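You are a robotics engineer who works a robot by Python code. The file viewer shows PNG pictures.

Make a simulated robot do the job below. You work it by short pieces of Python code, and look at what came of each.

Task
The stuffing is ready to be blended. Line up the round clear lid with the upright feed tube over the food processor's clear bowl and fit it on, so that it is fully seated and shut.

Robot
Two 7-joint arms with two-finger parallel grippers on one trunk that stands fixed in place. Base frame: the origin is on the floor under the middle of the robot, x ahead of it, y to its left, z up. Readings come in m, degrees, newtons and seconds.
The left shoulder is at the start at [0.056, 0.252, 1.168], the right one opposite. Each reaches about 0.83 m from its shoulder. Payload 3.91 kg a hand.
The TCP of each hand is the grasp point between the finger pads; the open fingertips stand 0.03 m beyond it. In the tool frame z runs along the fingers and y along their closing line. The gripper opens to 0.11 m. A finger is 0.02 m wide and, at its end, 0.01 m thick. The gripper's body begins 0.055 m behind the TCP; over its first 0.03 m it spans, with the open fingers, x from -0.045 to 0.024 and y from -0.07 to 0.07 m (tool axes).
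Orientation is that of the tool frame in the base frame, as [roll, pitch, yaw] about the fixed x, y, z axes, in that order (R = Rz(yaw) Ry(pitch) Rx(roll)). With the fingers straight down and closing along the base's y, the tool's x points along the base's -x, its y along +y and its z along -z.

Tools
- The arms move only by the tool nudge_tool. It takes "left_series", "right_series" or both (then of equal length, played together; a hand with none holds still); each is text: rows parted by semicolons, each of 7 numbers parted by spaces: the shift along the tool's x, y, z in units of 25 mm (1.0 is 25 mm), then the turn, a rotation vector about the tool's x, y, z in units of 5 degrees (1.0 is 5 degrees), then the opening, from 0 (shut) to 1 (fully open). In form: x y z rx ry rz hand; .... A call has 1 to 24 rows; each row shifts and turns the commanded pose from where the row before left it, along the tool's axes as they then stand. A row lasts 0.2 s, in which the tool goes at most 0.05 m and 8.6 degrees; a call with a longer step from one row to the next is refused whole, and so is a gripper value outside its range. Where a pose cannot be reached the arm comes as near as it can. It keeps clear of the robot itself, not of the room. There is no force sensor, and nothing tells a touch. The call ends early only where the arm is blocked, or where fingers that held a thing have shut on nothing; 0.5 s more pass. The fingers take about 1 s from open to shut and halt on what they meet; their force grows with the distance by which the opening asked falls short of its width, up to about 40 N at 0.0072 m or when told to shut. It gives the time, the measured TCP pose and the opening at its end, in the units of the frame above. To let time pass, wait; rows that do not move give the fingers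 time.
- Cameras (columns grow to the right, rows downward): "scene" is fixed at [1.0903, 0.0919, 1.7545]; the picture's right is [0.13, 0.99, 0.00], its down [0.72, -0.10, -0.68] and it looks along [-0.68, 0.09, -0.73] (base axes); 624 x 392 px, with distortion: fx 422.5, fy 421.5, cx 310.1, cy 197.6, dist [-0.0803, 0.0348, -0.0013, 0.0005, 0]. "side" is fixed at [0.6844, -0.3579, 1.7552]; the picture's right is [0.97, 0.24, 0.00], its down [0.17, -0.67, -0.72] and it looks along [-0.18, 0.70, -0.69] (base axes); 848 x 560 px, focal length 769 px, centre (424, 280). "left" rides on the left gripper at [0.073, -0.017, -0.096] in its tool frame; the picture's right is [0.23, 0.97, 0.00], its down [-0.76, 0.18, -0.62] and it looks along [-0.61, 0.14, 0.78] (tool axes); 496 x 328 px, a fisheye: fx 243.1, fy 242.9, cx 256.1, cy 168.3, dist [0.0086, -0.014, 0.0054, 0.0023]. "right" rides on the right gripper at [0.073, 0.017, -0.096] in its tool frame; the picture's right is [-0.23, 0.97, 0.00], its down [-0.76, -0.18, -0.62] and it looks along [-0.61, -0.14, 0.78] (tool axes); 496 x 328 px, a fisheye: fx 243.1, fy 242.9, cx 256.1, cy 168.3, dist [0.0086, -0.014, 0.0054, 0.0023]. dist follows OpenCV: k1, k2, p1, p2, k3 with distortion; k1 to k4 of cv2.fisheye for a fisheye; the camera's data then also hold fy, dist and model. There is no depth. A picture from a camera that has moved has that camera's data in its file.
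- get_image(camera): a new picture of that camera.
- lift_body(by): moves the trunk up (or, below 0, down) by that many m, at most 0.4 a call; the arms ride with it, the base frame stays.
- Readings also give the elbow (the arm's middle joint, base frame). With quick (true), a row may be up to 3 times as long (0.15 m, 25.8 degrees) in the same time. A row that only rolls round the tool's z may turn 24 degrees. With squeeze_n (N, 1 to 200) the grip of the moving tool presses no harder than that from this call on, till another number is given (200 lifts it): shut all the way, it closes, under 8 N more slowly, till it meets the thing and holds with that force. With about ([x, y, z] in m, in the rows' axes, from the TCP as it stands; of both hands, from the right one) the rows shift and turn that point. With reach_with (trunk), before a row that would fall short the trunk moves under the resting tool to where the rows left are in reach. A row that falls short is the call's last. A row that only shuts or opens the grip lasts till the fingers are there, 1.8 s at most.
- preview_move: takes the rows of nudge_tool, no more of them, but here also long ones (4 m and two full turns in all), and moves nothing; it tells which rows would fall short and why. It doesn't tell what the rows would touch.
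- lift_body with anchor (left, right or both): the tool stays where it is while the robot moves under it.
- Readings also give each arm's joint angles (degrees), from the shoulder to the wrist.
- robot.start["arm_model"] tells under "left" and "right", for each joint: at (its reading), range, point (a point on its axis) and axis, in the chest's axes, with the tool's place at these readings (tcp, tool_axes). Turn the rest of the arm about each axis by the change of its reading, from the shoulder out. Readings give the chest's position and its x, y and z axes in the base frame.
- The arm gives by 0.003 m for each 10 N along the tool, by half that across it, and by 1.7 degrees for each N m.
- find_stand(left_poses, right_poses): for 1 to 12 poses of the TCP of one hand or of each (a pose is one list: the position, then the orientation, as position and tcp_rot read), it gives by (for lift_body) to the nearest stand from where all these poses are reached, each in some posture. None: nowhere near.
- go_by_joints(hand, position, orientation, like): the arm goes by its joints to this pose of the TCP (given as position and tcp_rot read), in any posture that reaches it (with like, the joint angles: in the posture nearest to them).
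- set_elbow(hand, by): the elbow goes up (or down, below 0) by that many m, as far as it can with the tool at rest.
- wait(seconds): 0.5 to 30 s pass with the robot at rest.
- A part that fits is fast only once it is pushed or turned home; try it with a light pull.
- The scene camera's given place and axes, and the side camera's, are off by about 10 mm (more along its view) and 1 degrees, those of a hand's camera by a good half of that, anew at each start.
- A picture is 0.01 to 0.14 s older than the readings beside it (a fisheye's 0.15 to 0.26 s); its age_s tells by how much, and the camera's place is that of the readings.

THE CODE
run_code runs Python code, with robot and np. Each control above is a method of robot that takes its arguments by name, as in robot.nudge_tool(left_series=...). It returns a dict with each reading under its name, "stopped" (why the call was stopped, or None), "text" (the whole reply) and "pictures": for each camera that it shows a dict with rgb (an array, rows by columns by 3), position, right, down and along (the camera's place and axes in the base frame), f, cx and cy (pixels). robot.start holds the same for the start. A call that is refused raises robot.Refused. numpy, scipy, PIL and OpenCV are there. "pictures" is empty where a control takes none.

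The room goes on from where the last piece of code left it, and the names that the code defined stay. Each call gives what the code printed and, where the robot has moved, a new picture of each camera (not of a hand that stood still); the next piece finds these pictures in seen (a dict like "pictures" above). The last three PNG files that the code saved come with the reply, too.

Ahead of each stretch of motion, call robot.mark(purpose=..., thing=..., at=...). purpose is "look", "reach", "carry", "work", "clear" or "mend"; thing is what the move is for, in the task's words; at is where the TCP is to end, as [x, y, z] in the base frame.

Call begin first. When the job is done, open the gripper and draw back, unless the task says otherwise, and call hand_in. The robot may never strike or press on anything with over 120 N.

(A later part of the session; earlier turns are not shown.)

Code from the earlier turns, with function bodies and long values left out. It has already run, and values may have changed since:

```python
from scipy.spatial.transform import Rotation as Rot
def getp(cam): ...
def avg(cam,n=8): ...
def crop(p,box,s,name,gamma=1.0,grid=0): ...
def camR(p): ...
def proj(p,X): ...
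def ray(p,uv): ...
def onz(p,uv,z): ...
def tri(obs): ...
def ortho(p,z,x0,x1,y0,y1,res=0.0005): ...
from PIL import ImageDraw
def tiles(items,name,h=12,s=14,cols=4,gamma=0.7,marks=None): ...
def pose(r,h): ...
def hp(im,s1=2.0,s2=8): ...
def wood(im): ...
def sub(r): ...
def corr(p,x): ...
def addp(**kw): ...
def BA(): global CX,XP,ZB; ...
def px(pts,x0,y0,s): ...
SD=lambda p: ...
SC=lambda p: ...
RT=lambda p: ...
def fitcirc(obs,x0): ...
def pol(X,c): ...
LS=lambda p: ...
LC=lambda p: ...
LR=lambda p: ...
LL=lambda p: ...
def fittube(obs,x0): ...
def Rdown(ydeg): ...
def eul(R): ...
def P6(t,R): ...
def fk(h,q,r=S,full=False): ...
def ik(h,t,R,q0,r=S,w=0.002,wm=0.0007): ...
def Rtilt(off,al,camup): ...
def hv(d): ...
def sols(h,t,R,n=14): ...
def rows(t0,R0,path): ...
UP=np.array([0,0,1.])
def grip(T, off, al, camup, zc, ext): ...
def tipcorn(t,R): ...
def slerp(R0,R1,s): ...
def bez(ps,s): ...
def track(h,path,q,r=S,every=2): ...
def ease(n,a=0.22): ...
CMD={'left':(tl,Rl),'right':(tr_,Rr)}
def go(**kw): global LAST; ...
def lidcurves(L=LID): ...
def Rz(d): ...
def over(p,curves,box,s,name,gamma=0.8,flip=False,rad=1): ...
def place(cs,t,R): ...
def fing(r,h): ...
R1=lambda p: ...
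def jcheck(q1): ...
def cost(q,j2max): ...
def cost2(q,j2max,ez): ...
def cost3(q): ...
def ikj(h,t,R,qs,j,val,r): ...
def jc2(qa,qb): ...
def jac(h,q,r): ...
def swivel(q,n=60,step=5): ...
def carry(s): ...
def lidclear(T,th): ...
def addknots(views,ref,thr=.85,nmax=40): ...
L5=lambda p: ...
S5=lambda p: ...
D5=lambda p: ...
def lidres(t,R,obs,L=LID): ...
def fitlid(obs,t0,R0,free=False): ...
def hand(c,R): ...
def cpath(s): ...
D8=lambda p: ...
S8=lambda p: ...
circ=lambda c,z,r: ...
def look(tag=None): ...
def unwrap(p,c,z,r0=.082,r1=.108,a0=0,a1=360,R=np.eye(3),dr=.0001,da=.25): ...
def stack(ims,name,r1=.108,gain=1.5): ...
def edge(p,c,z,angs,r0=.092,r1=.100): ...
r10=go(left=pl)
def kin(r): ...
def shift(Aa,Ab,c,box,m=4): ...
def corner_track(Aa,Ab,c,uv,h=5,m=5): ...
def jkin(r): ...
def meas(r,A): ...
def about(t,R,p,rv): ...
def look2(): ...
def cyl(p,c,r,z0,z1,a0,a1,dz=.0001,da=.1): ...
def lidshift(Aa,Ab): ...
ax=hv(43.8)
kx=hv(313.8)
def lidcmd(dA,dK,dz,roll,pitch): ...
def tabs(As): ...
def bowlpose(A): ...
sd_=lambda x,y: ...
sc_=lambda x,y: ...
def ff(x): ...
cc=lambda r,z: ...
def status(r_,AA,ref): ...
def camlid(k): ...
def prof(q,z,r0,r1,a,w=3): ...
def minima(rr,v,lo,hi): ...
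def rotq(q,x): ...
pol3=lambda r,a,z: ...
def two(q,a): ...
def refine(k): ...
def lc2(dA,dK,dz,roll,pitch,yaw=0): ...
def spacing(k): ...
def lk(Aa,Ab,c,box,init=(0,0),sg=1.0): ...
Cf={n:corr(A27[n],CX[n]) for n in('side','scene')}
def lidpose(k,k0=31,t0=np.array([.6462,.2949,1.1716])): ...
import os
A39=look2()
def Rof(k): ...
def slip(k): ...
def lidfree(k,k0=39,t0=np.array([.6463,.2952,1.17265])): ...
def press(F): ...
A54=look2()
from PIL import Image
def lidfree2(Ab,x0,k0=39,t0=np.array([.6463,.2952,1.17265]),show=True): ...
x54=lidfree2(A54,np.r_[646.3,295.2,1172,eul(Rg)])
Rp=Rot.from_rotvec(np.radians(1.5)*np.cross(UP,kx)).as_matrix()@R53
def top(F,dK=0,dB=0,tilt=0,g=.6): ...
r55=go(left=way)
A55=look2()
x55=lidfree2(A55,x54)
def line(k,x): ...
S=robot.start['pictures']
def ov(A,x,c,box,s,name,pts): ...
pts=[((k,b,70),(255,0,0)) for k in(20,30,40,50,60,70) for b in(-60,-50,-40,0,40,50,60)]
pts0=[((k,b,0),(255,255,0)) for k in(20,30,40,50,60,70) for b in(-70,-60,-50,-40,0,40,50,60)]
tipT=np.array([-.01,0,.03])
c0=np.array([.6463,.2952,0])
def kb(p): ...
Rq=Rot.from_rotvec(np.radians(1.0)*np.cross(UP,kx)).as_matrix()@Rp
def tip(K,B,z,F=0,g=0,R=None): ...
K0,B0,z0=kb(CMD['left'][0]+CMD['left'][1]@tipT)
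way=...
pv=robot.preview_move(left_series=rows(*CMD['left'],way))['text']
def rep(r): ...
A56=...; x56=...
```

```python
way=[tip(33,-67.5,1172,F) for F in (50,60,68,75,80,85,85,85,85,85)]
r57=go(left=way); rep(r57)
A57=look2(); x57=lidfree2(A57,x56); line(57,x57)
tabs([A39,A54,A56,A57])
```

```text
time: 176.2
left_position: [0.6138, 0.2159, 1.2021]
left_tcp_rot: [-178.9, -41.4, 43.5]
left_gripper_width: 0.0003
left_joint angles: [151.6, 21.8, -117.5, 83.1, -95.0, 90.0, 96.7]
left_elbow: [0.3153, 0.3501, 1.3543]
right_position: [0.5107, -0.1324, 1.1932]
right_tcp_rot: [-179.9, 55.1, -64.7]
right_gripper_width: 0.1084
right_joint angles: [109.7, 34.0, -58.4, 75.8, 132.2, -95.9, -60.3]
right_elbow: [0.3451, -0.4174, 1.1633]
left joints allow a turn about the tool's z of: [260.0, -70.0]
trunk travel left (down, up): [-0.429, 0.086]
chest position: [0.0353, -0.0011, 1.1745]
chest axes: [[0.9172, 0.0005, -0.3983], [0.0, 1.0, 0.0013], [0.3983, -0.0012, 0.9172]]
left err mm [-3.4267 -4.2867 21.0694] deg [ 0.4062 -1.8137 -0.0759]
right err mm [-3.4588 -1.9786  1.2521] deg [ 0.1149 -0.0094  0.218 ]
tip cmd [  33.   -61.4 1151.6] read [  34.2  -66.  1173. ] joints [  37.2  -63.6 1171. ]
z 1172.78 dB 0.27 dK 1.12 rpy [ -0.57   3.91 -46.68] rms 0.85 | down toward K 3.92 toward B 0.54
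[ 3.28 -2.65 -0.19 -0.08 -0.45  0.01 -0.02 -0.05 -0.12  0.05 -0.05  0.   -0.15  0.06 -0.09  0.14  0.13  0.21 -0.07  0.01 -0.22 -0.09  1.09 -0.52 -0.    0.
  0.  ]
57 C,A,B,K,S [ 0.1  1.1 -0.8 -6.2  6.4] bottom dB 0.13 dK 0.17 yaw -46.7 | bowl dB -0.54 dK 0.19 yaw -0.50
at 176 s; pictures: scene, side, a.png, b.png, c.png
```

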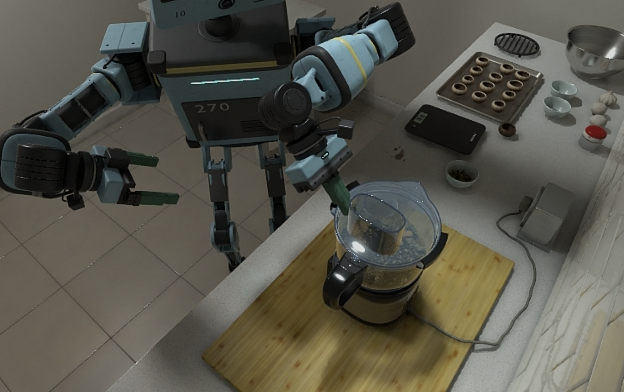

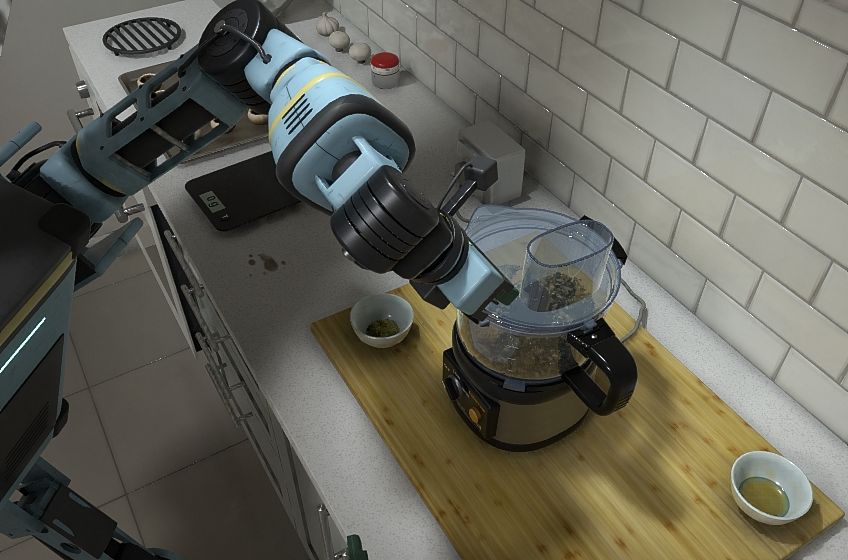

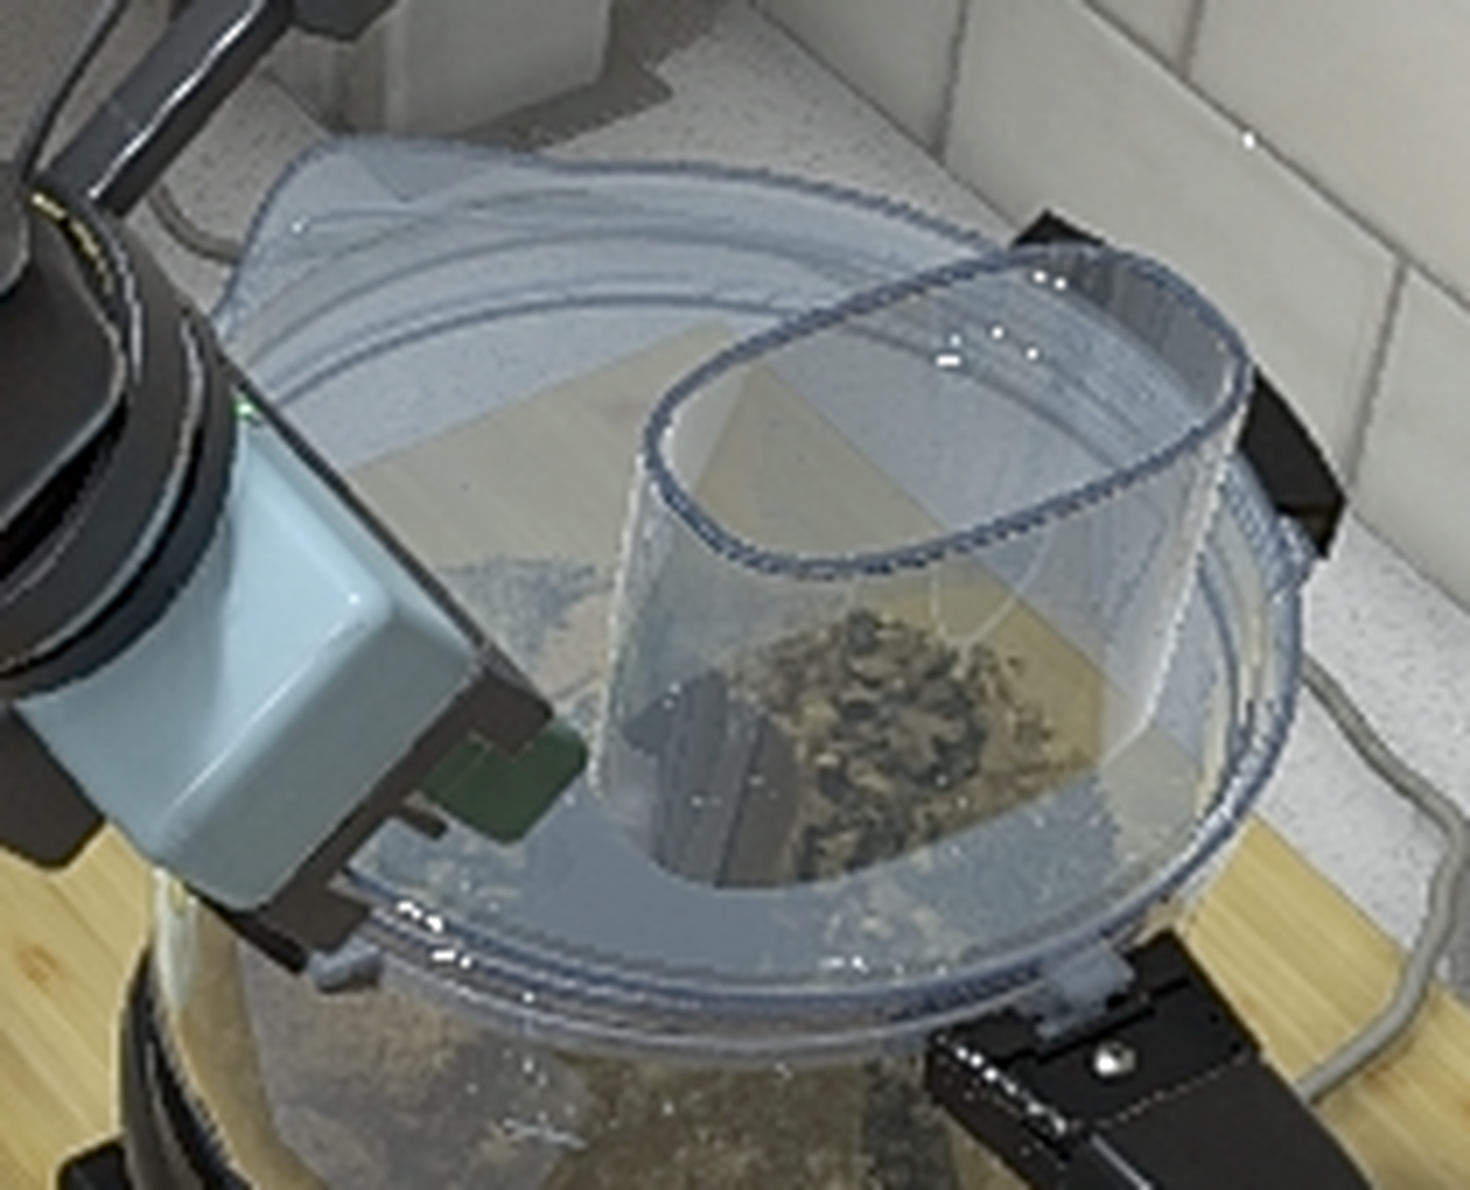

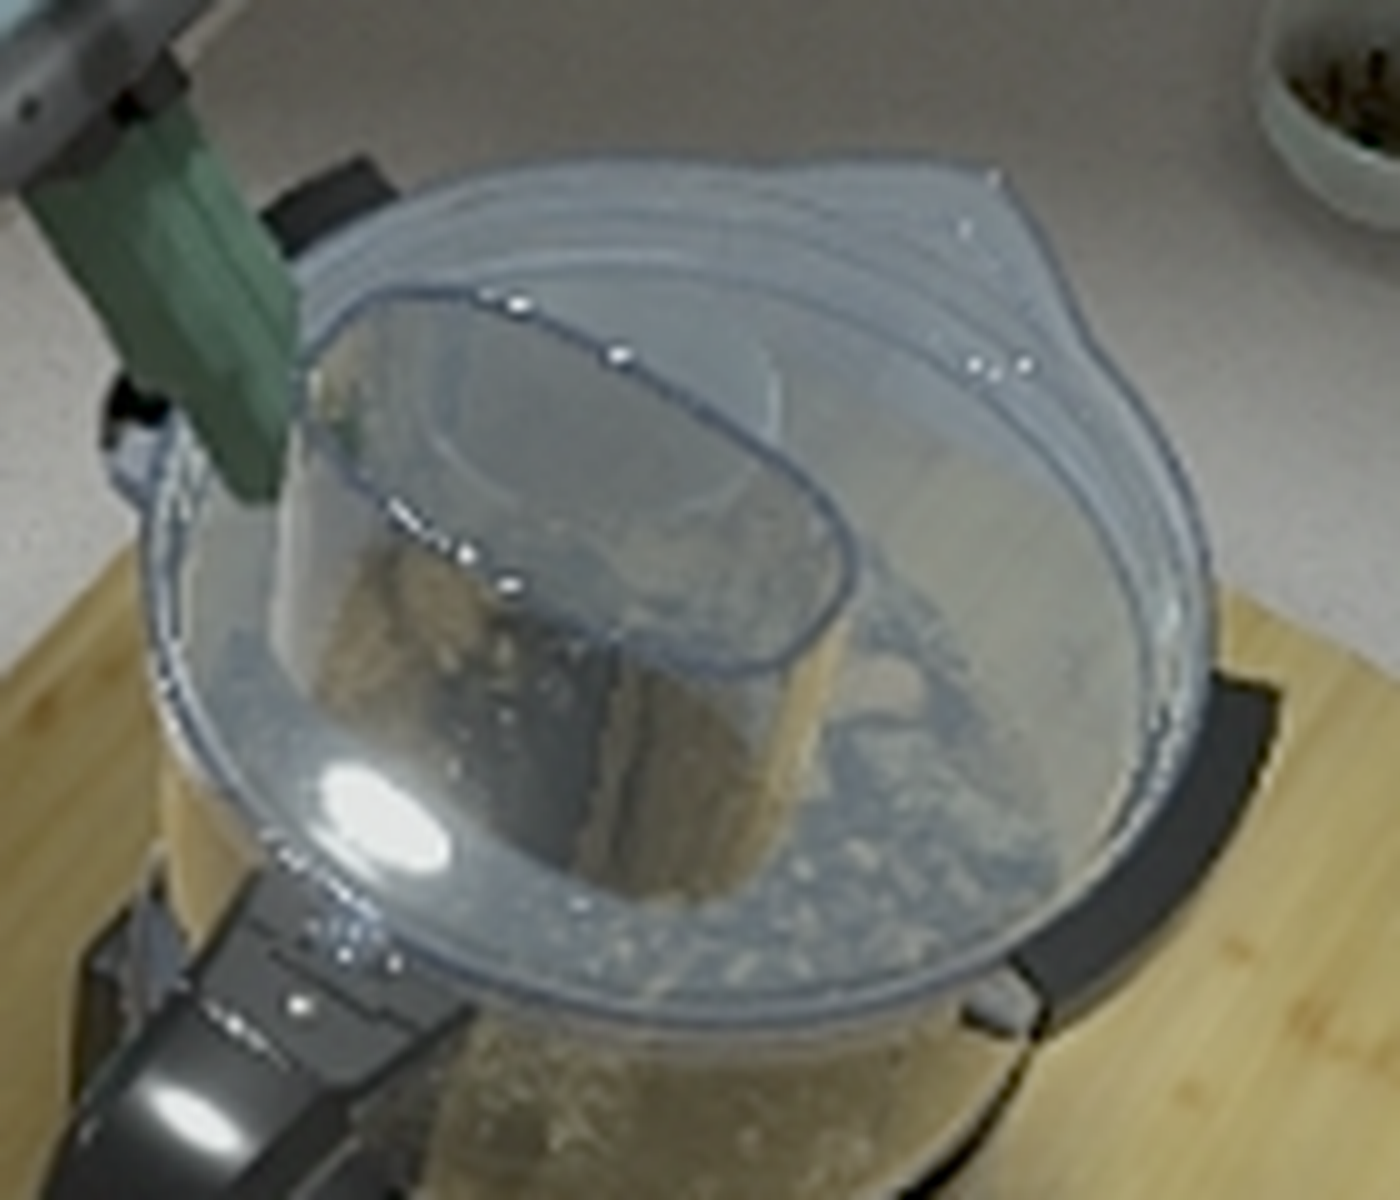

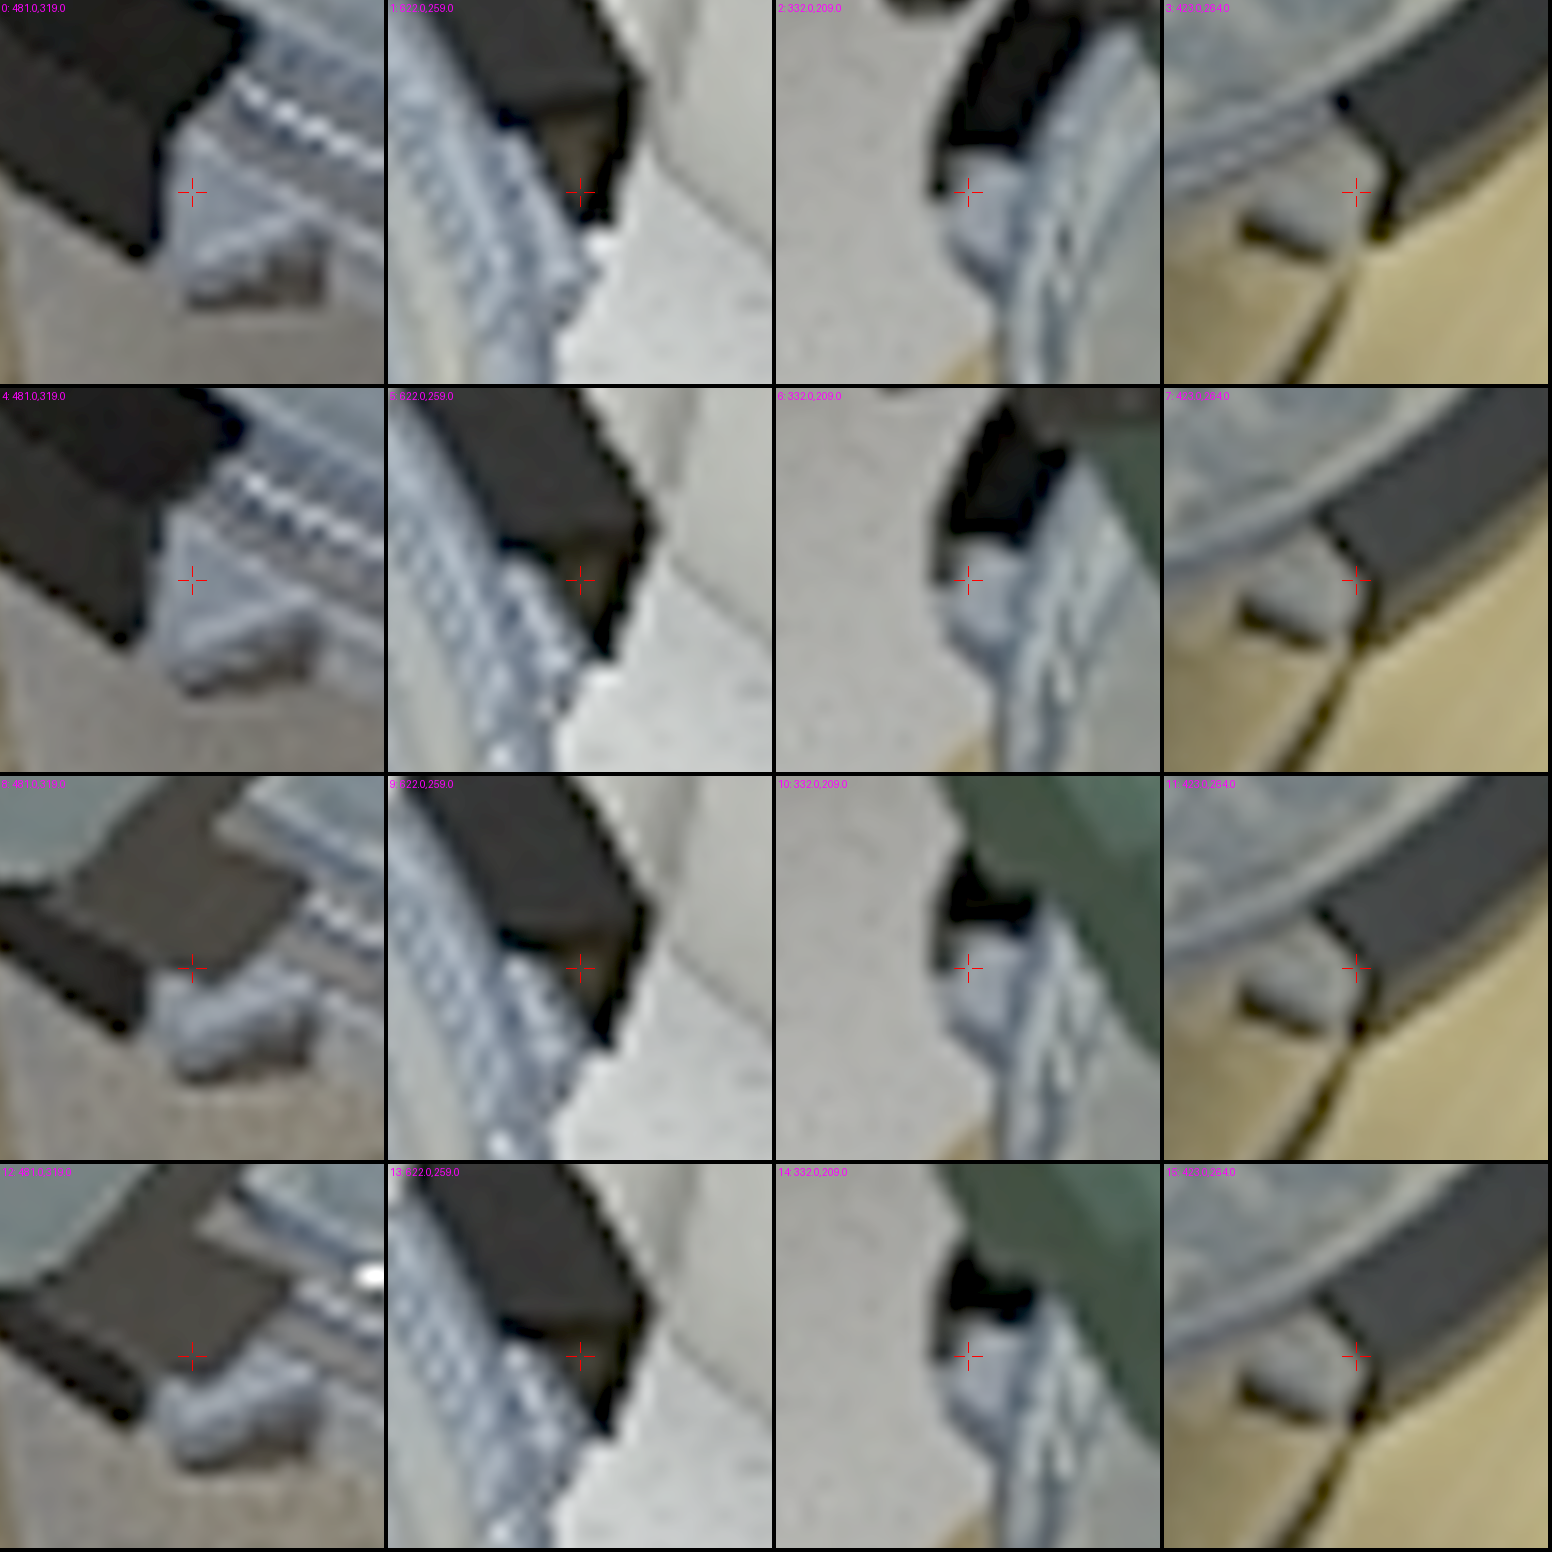

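```python
r58=robot.wait(seconds=3)
A58=look2(); x58=lidfree2(A58,x57); line(58,x58)
def track(Aa,Ab):
    for n,c,b in(('tabA key end','side',(470,317,482,328)),('tabA scene','scene',(327,203,335,212)),('flangeA','side',(480,321,491,329)),('tabB key','scene',(418,257,428,268)),('tabB spout','scene',(442,229,452,239)),('spout','scene',(411,178,425,188)),('spout side','side',(474,201,490,214)),('prong','side',(586,319,599,329)),('handle','side',(590,392,632,418))):
        print(n,np.round(lk(Aa,Ab,c,b,(.01,.01)),2),end='; ')
    print()
track(A54,A56); track(A56,A57); track(A57,A58)
def sheet(keys,cam,name,s=1,cols=3):
    ims=[Image.fromarray(globals()[k][cam]['rgb']) for k in keys if cam in globals()[k]]
    w,h=ims[0].size; out=Image.new('RGB',(w*cols,h*((len(ims)+cols-1)//cols)))
    for i,(im,k) in enumerate(zip(ims,[k for k in keys if cam in globals()[k]])):
        im=im.copy(); ImageDraw.Draw(im).text((5,5),k,fill=(255,0,255)); out.paste(im,((i%cols)*w,(i//cols)*h))
    out.save(name)
ks=['A%d'%i for i in range(1,13)]
sheet(ks,'right','a.png'); sheet(ks,'left','b.png'); sheet(ks,'scene','c.png')
```

```text
z 1172.66 dB 0.43 dK 0.98 rpy [ -0.61   3.86 -46.55] rms 0.92 | down toward K 3.86 toward B 0.58
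[ 3.43 -2.68 -0.11 -0.1  -0.4   0.02 -0.04 -0.01 -0.17  0.07 -0.04 -0.07 -0.06  0.08 -0.09  0.02  0.13  0.24  0.92 -1.   -0.21 -0.2   1.1  -0.49 -0.   -0.
  0.  ]
58 C,A,B,K,S [ 0.   1.  -1.  -6.2  6.2] bottom dB 0.29 dK 0.04 yaw -46.6 | bowl dB -0.46 dK 0.17 yaw -0.37
tabA key end [-0.    0.21]; tabA scene [-0.03  0.06]; flangeA [-0.08 -0.23]; tabB key [-0.02  0.06]; tabB spout [ 0.01 -0.07]; spout [-0.41 -0.4 ]; spout side [-1.15  1.51]; prong [-0.11  0.68]; handle [-0.18 -0.05]; 
tabA key end [0.19 0.15]; tabA scene [-0.01  0.14]; flangeA [0.16 0.04]; tabB key [0.09 0.05]; tabB spout [ 0.06 -0.07]; spout [ 0.32 -0.33]; spout side [-0.14 -0.36]; prong [0.05 0.25]; handle [ 0.07 -0.01]; 
tabA key end [0.25 0.07]; tabA scene [0.01 0.07]; flangeA [ 0.23 -0.02]; tabB key [0.13 0.02]; tabB spout [ 0.1  -0.08]; spout [0.04 0.02]; spout side [-0.01  0.04]; prong [ 0.17 -0.13]; handle [ 0.1  -0.05];
at 179 s; pictures: scene, side, a.png, b.png, c.png
```

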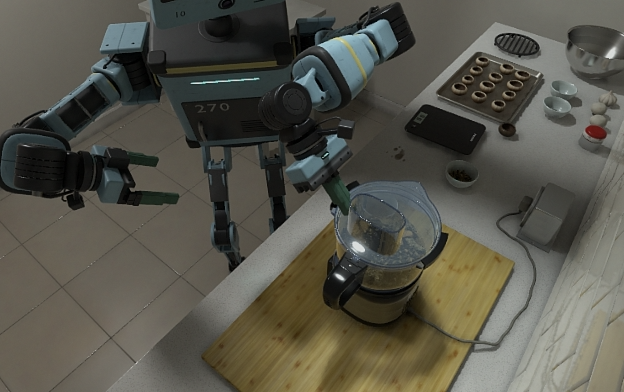

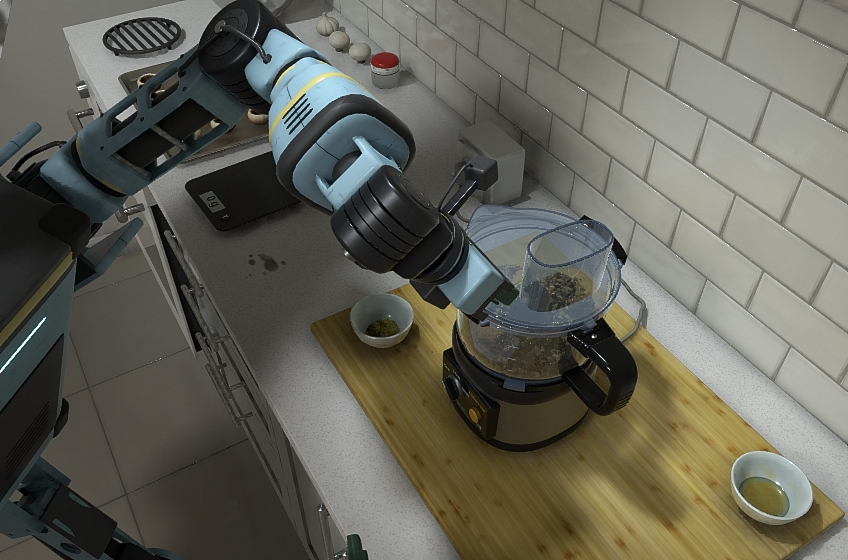

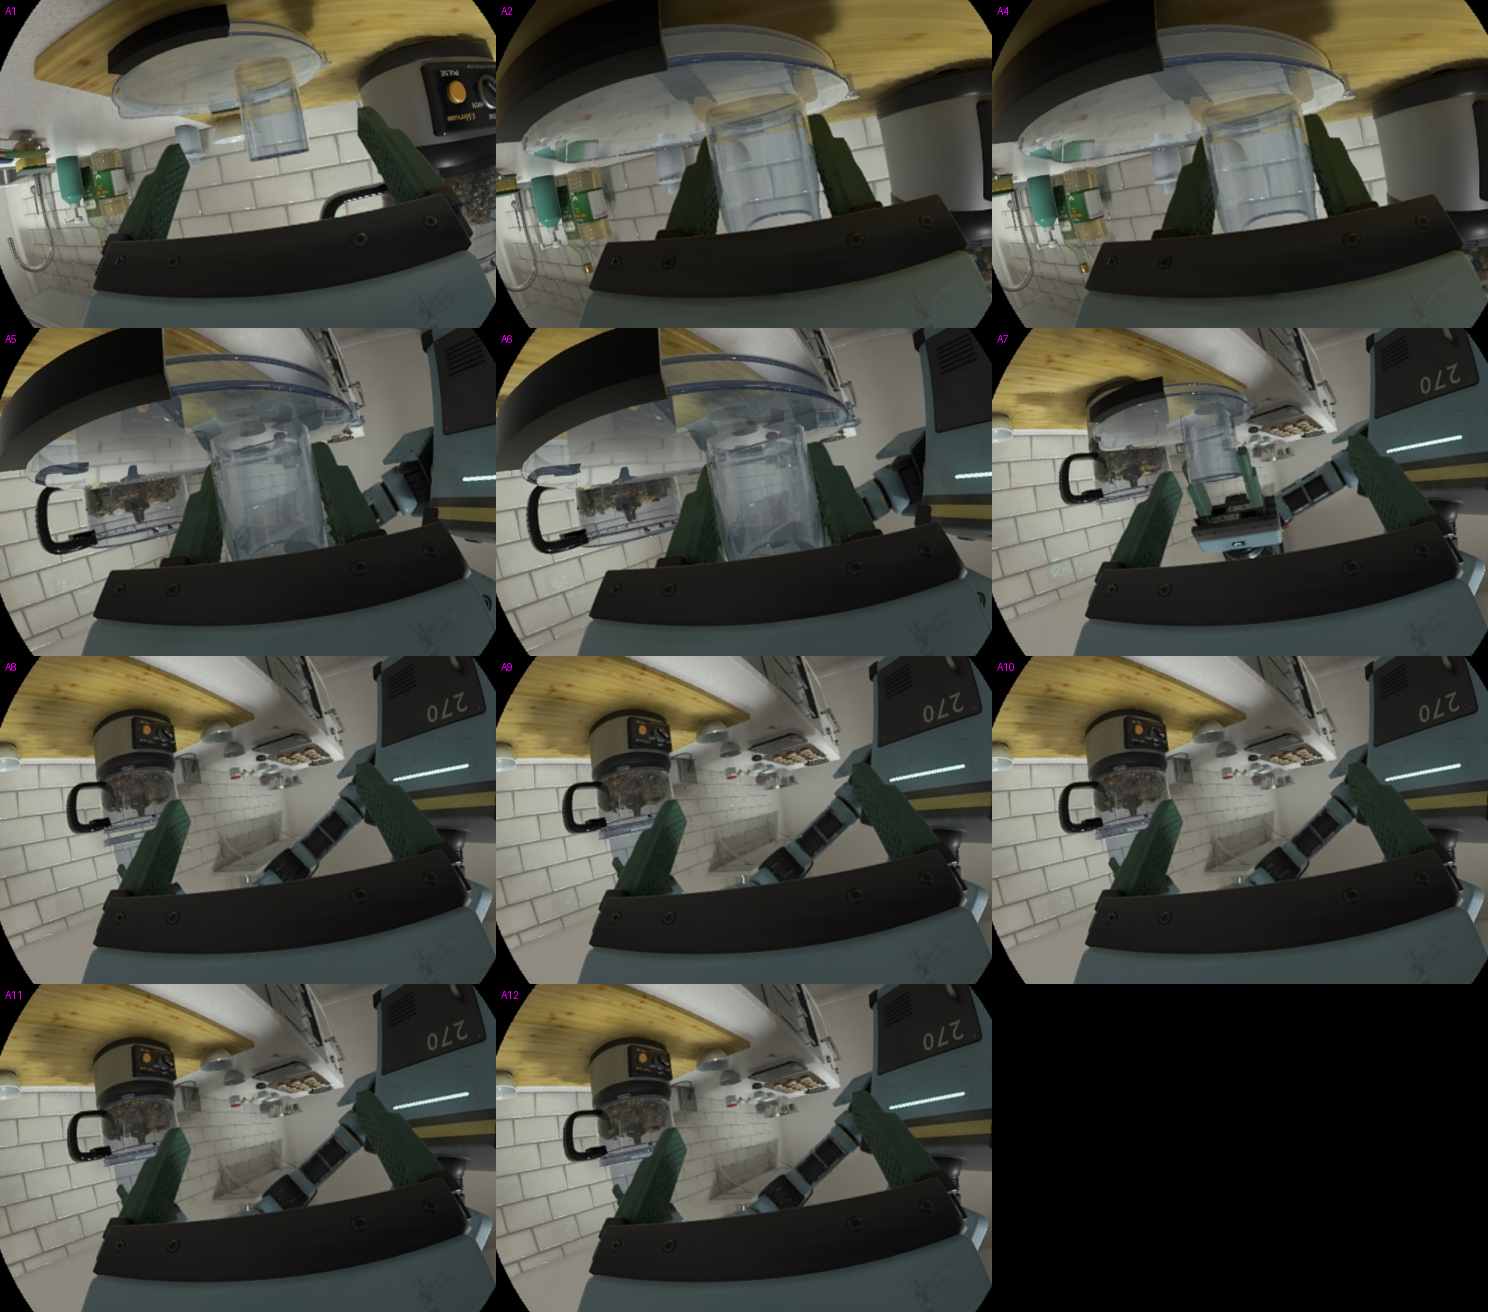

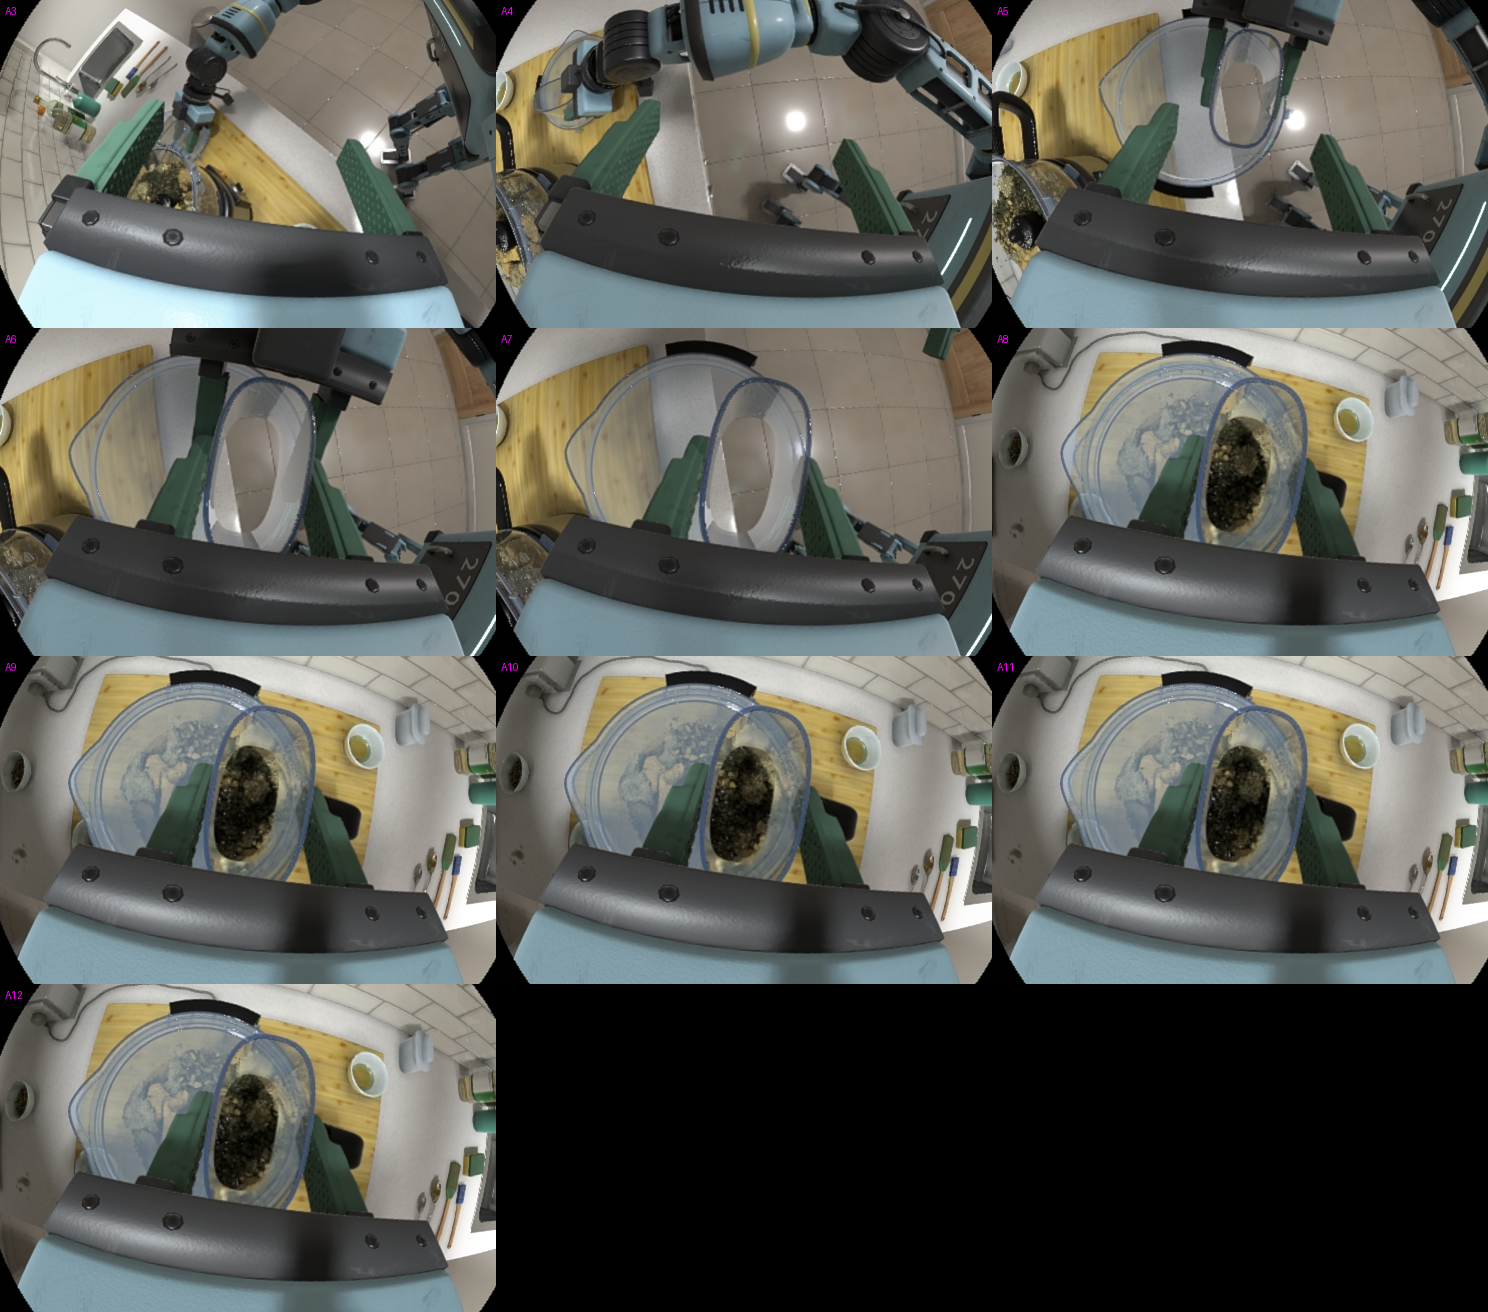

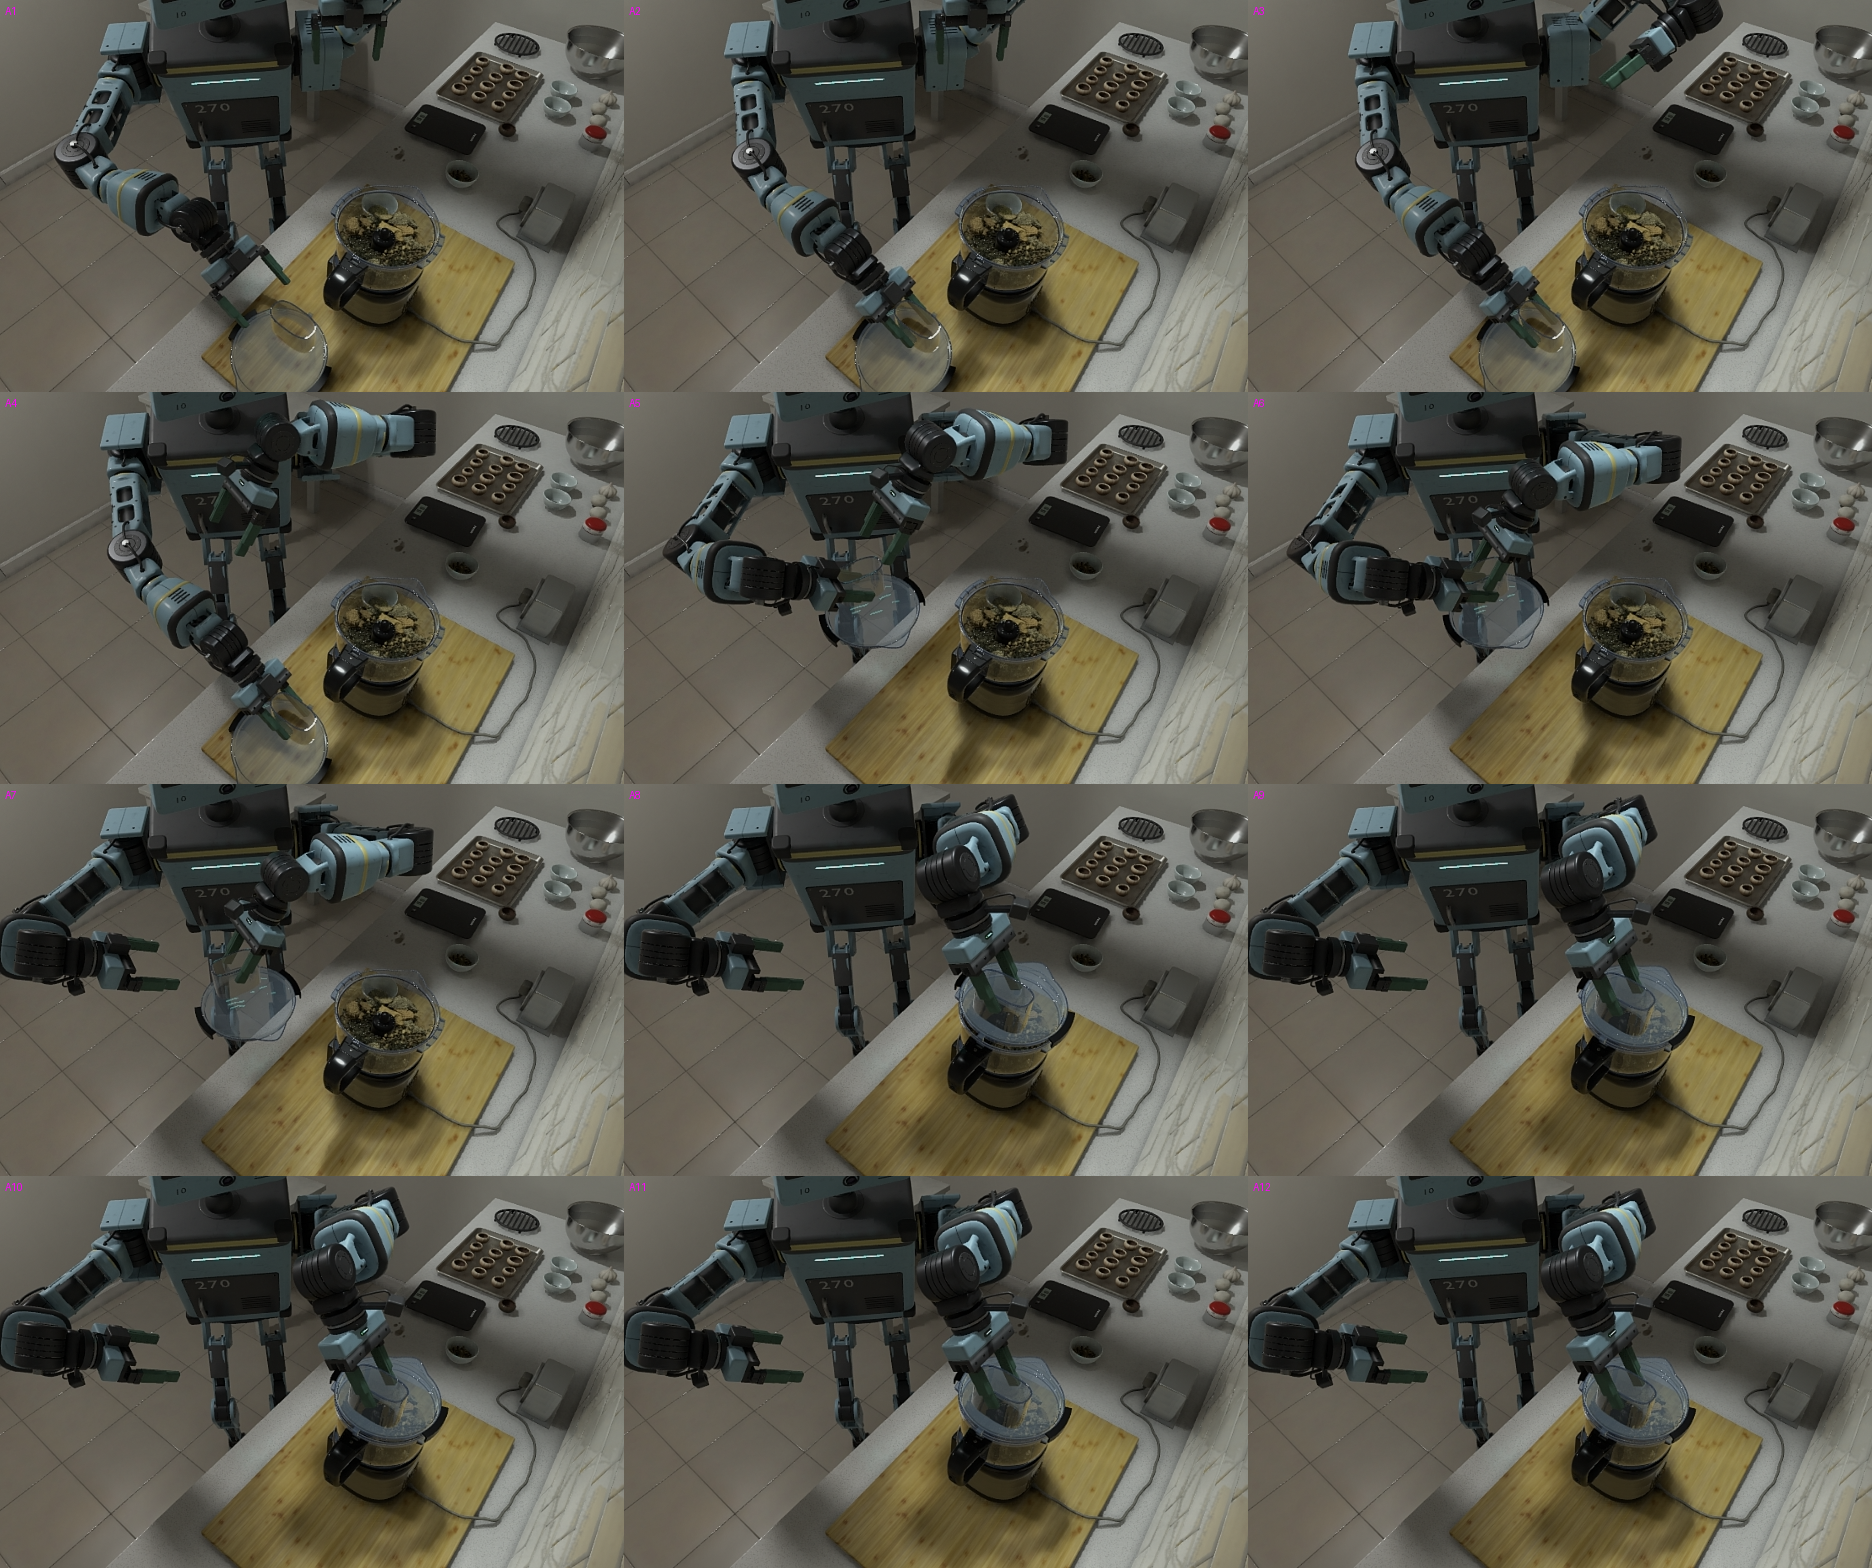

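```python
r59=robot.wait(seconds=10)
A59=look2(); x59=lidfree2(A59,x58); line(59,x59); track(A58,A59); rep(r59)
tabs([A54,A57,A58,A59])
for f in('a.png','b.png'): os.remove(f)
```

```text
z 1172.62 dB 0.73 dK 0.93 rpy [ -0.61   3.83 -46.28] rms 0.92 | down toward K 3.82 toward B 0.61
[ 3.83 -2.42 -0.19 -0.19 -0.37  0.07  0.   -0.02 -0.15  0.11 -0.06 -0.01 -0.05  0.04 -0.07  0.04 -0.21  0.14  0.51 -0.55 -0.25 -0.28  1.09 -0.53 -0.   -0.
  0.  ]
59 C,A,B,K,S [-0.   1.  -1.  -6.2  6.1] bottom dB 0.58 dK -0.00 yaw -46.3 | bowl dB -0.31 dK -0.09 yaw -0.20
tabA key end [0.57 0.09]; tabA scene [0.12 0.25]; flangeA [ 0.35 -0.07]; tabB key [ 0.34 -0.03]; tabB spout [ 0.21 -0.07]; spout [-0.27  0.04]; spout side [0.03 0.02]; prong [ 0.52 -0.27]; handle [ 0.29 -0.12]; 
tip cmd [  33.   -61.4 1151.6] read [  34.7  -65.4 1173. ] joints [  37.1  -62.8 1171.2]
at 189 s; pictures: scene, side, c.png
```

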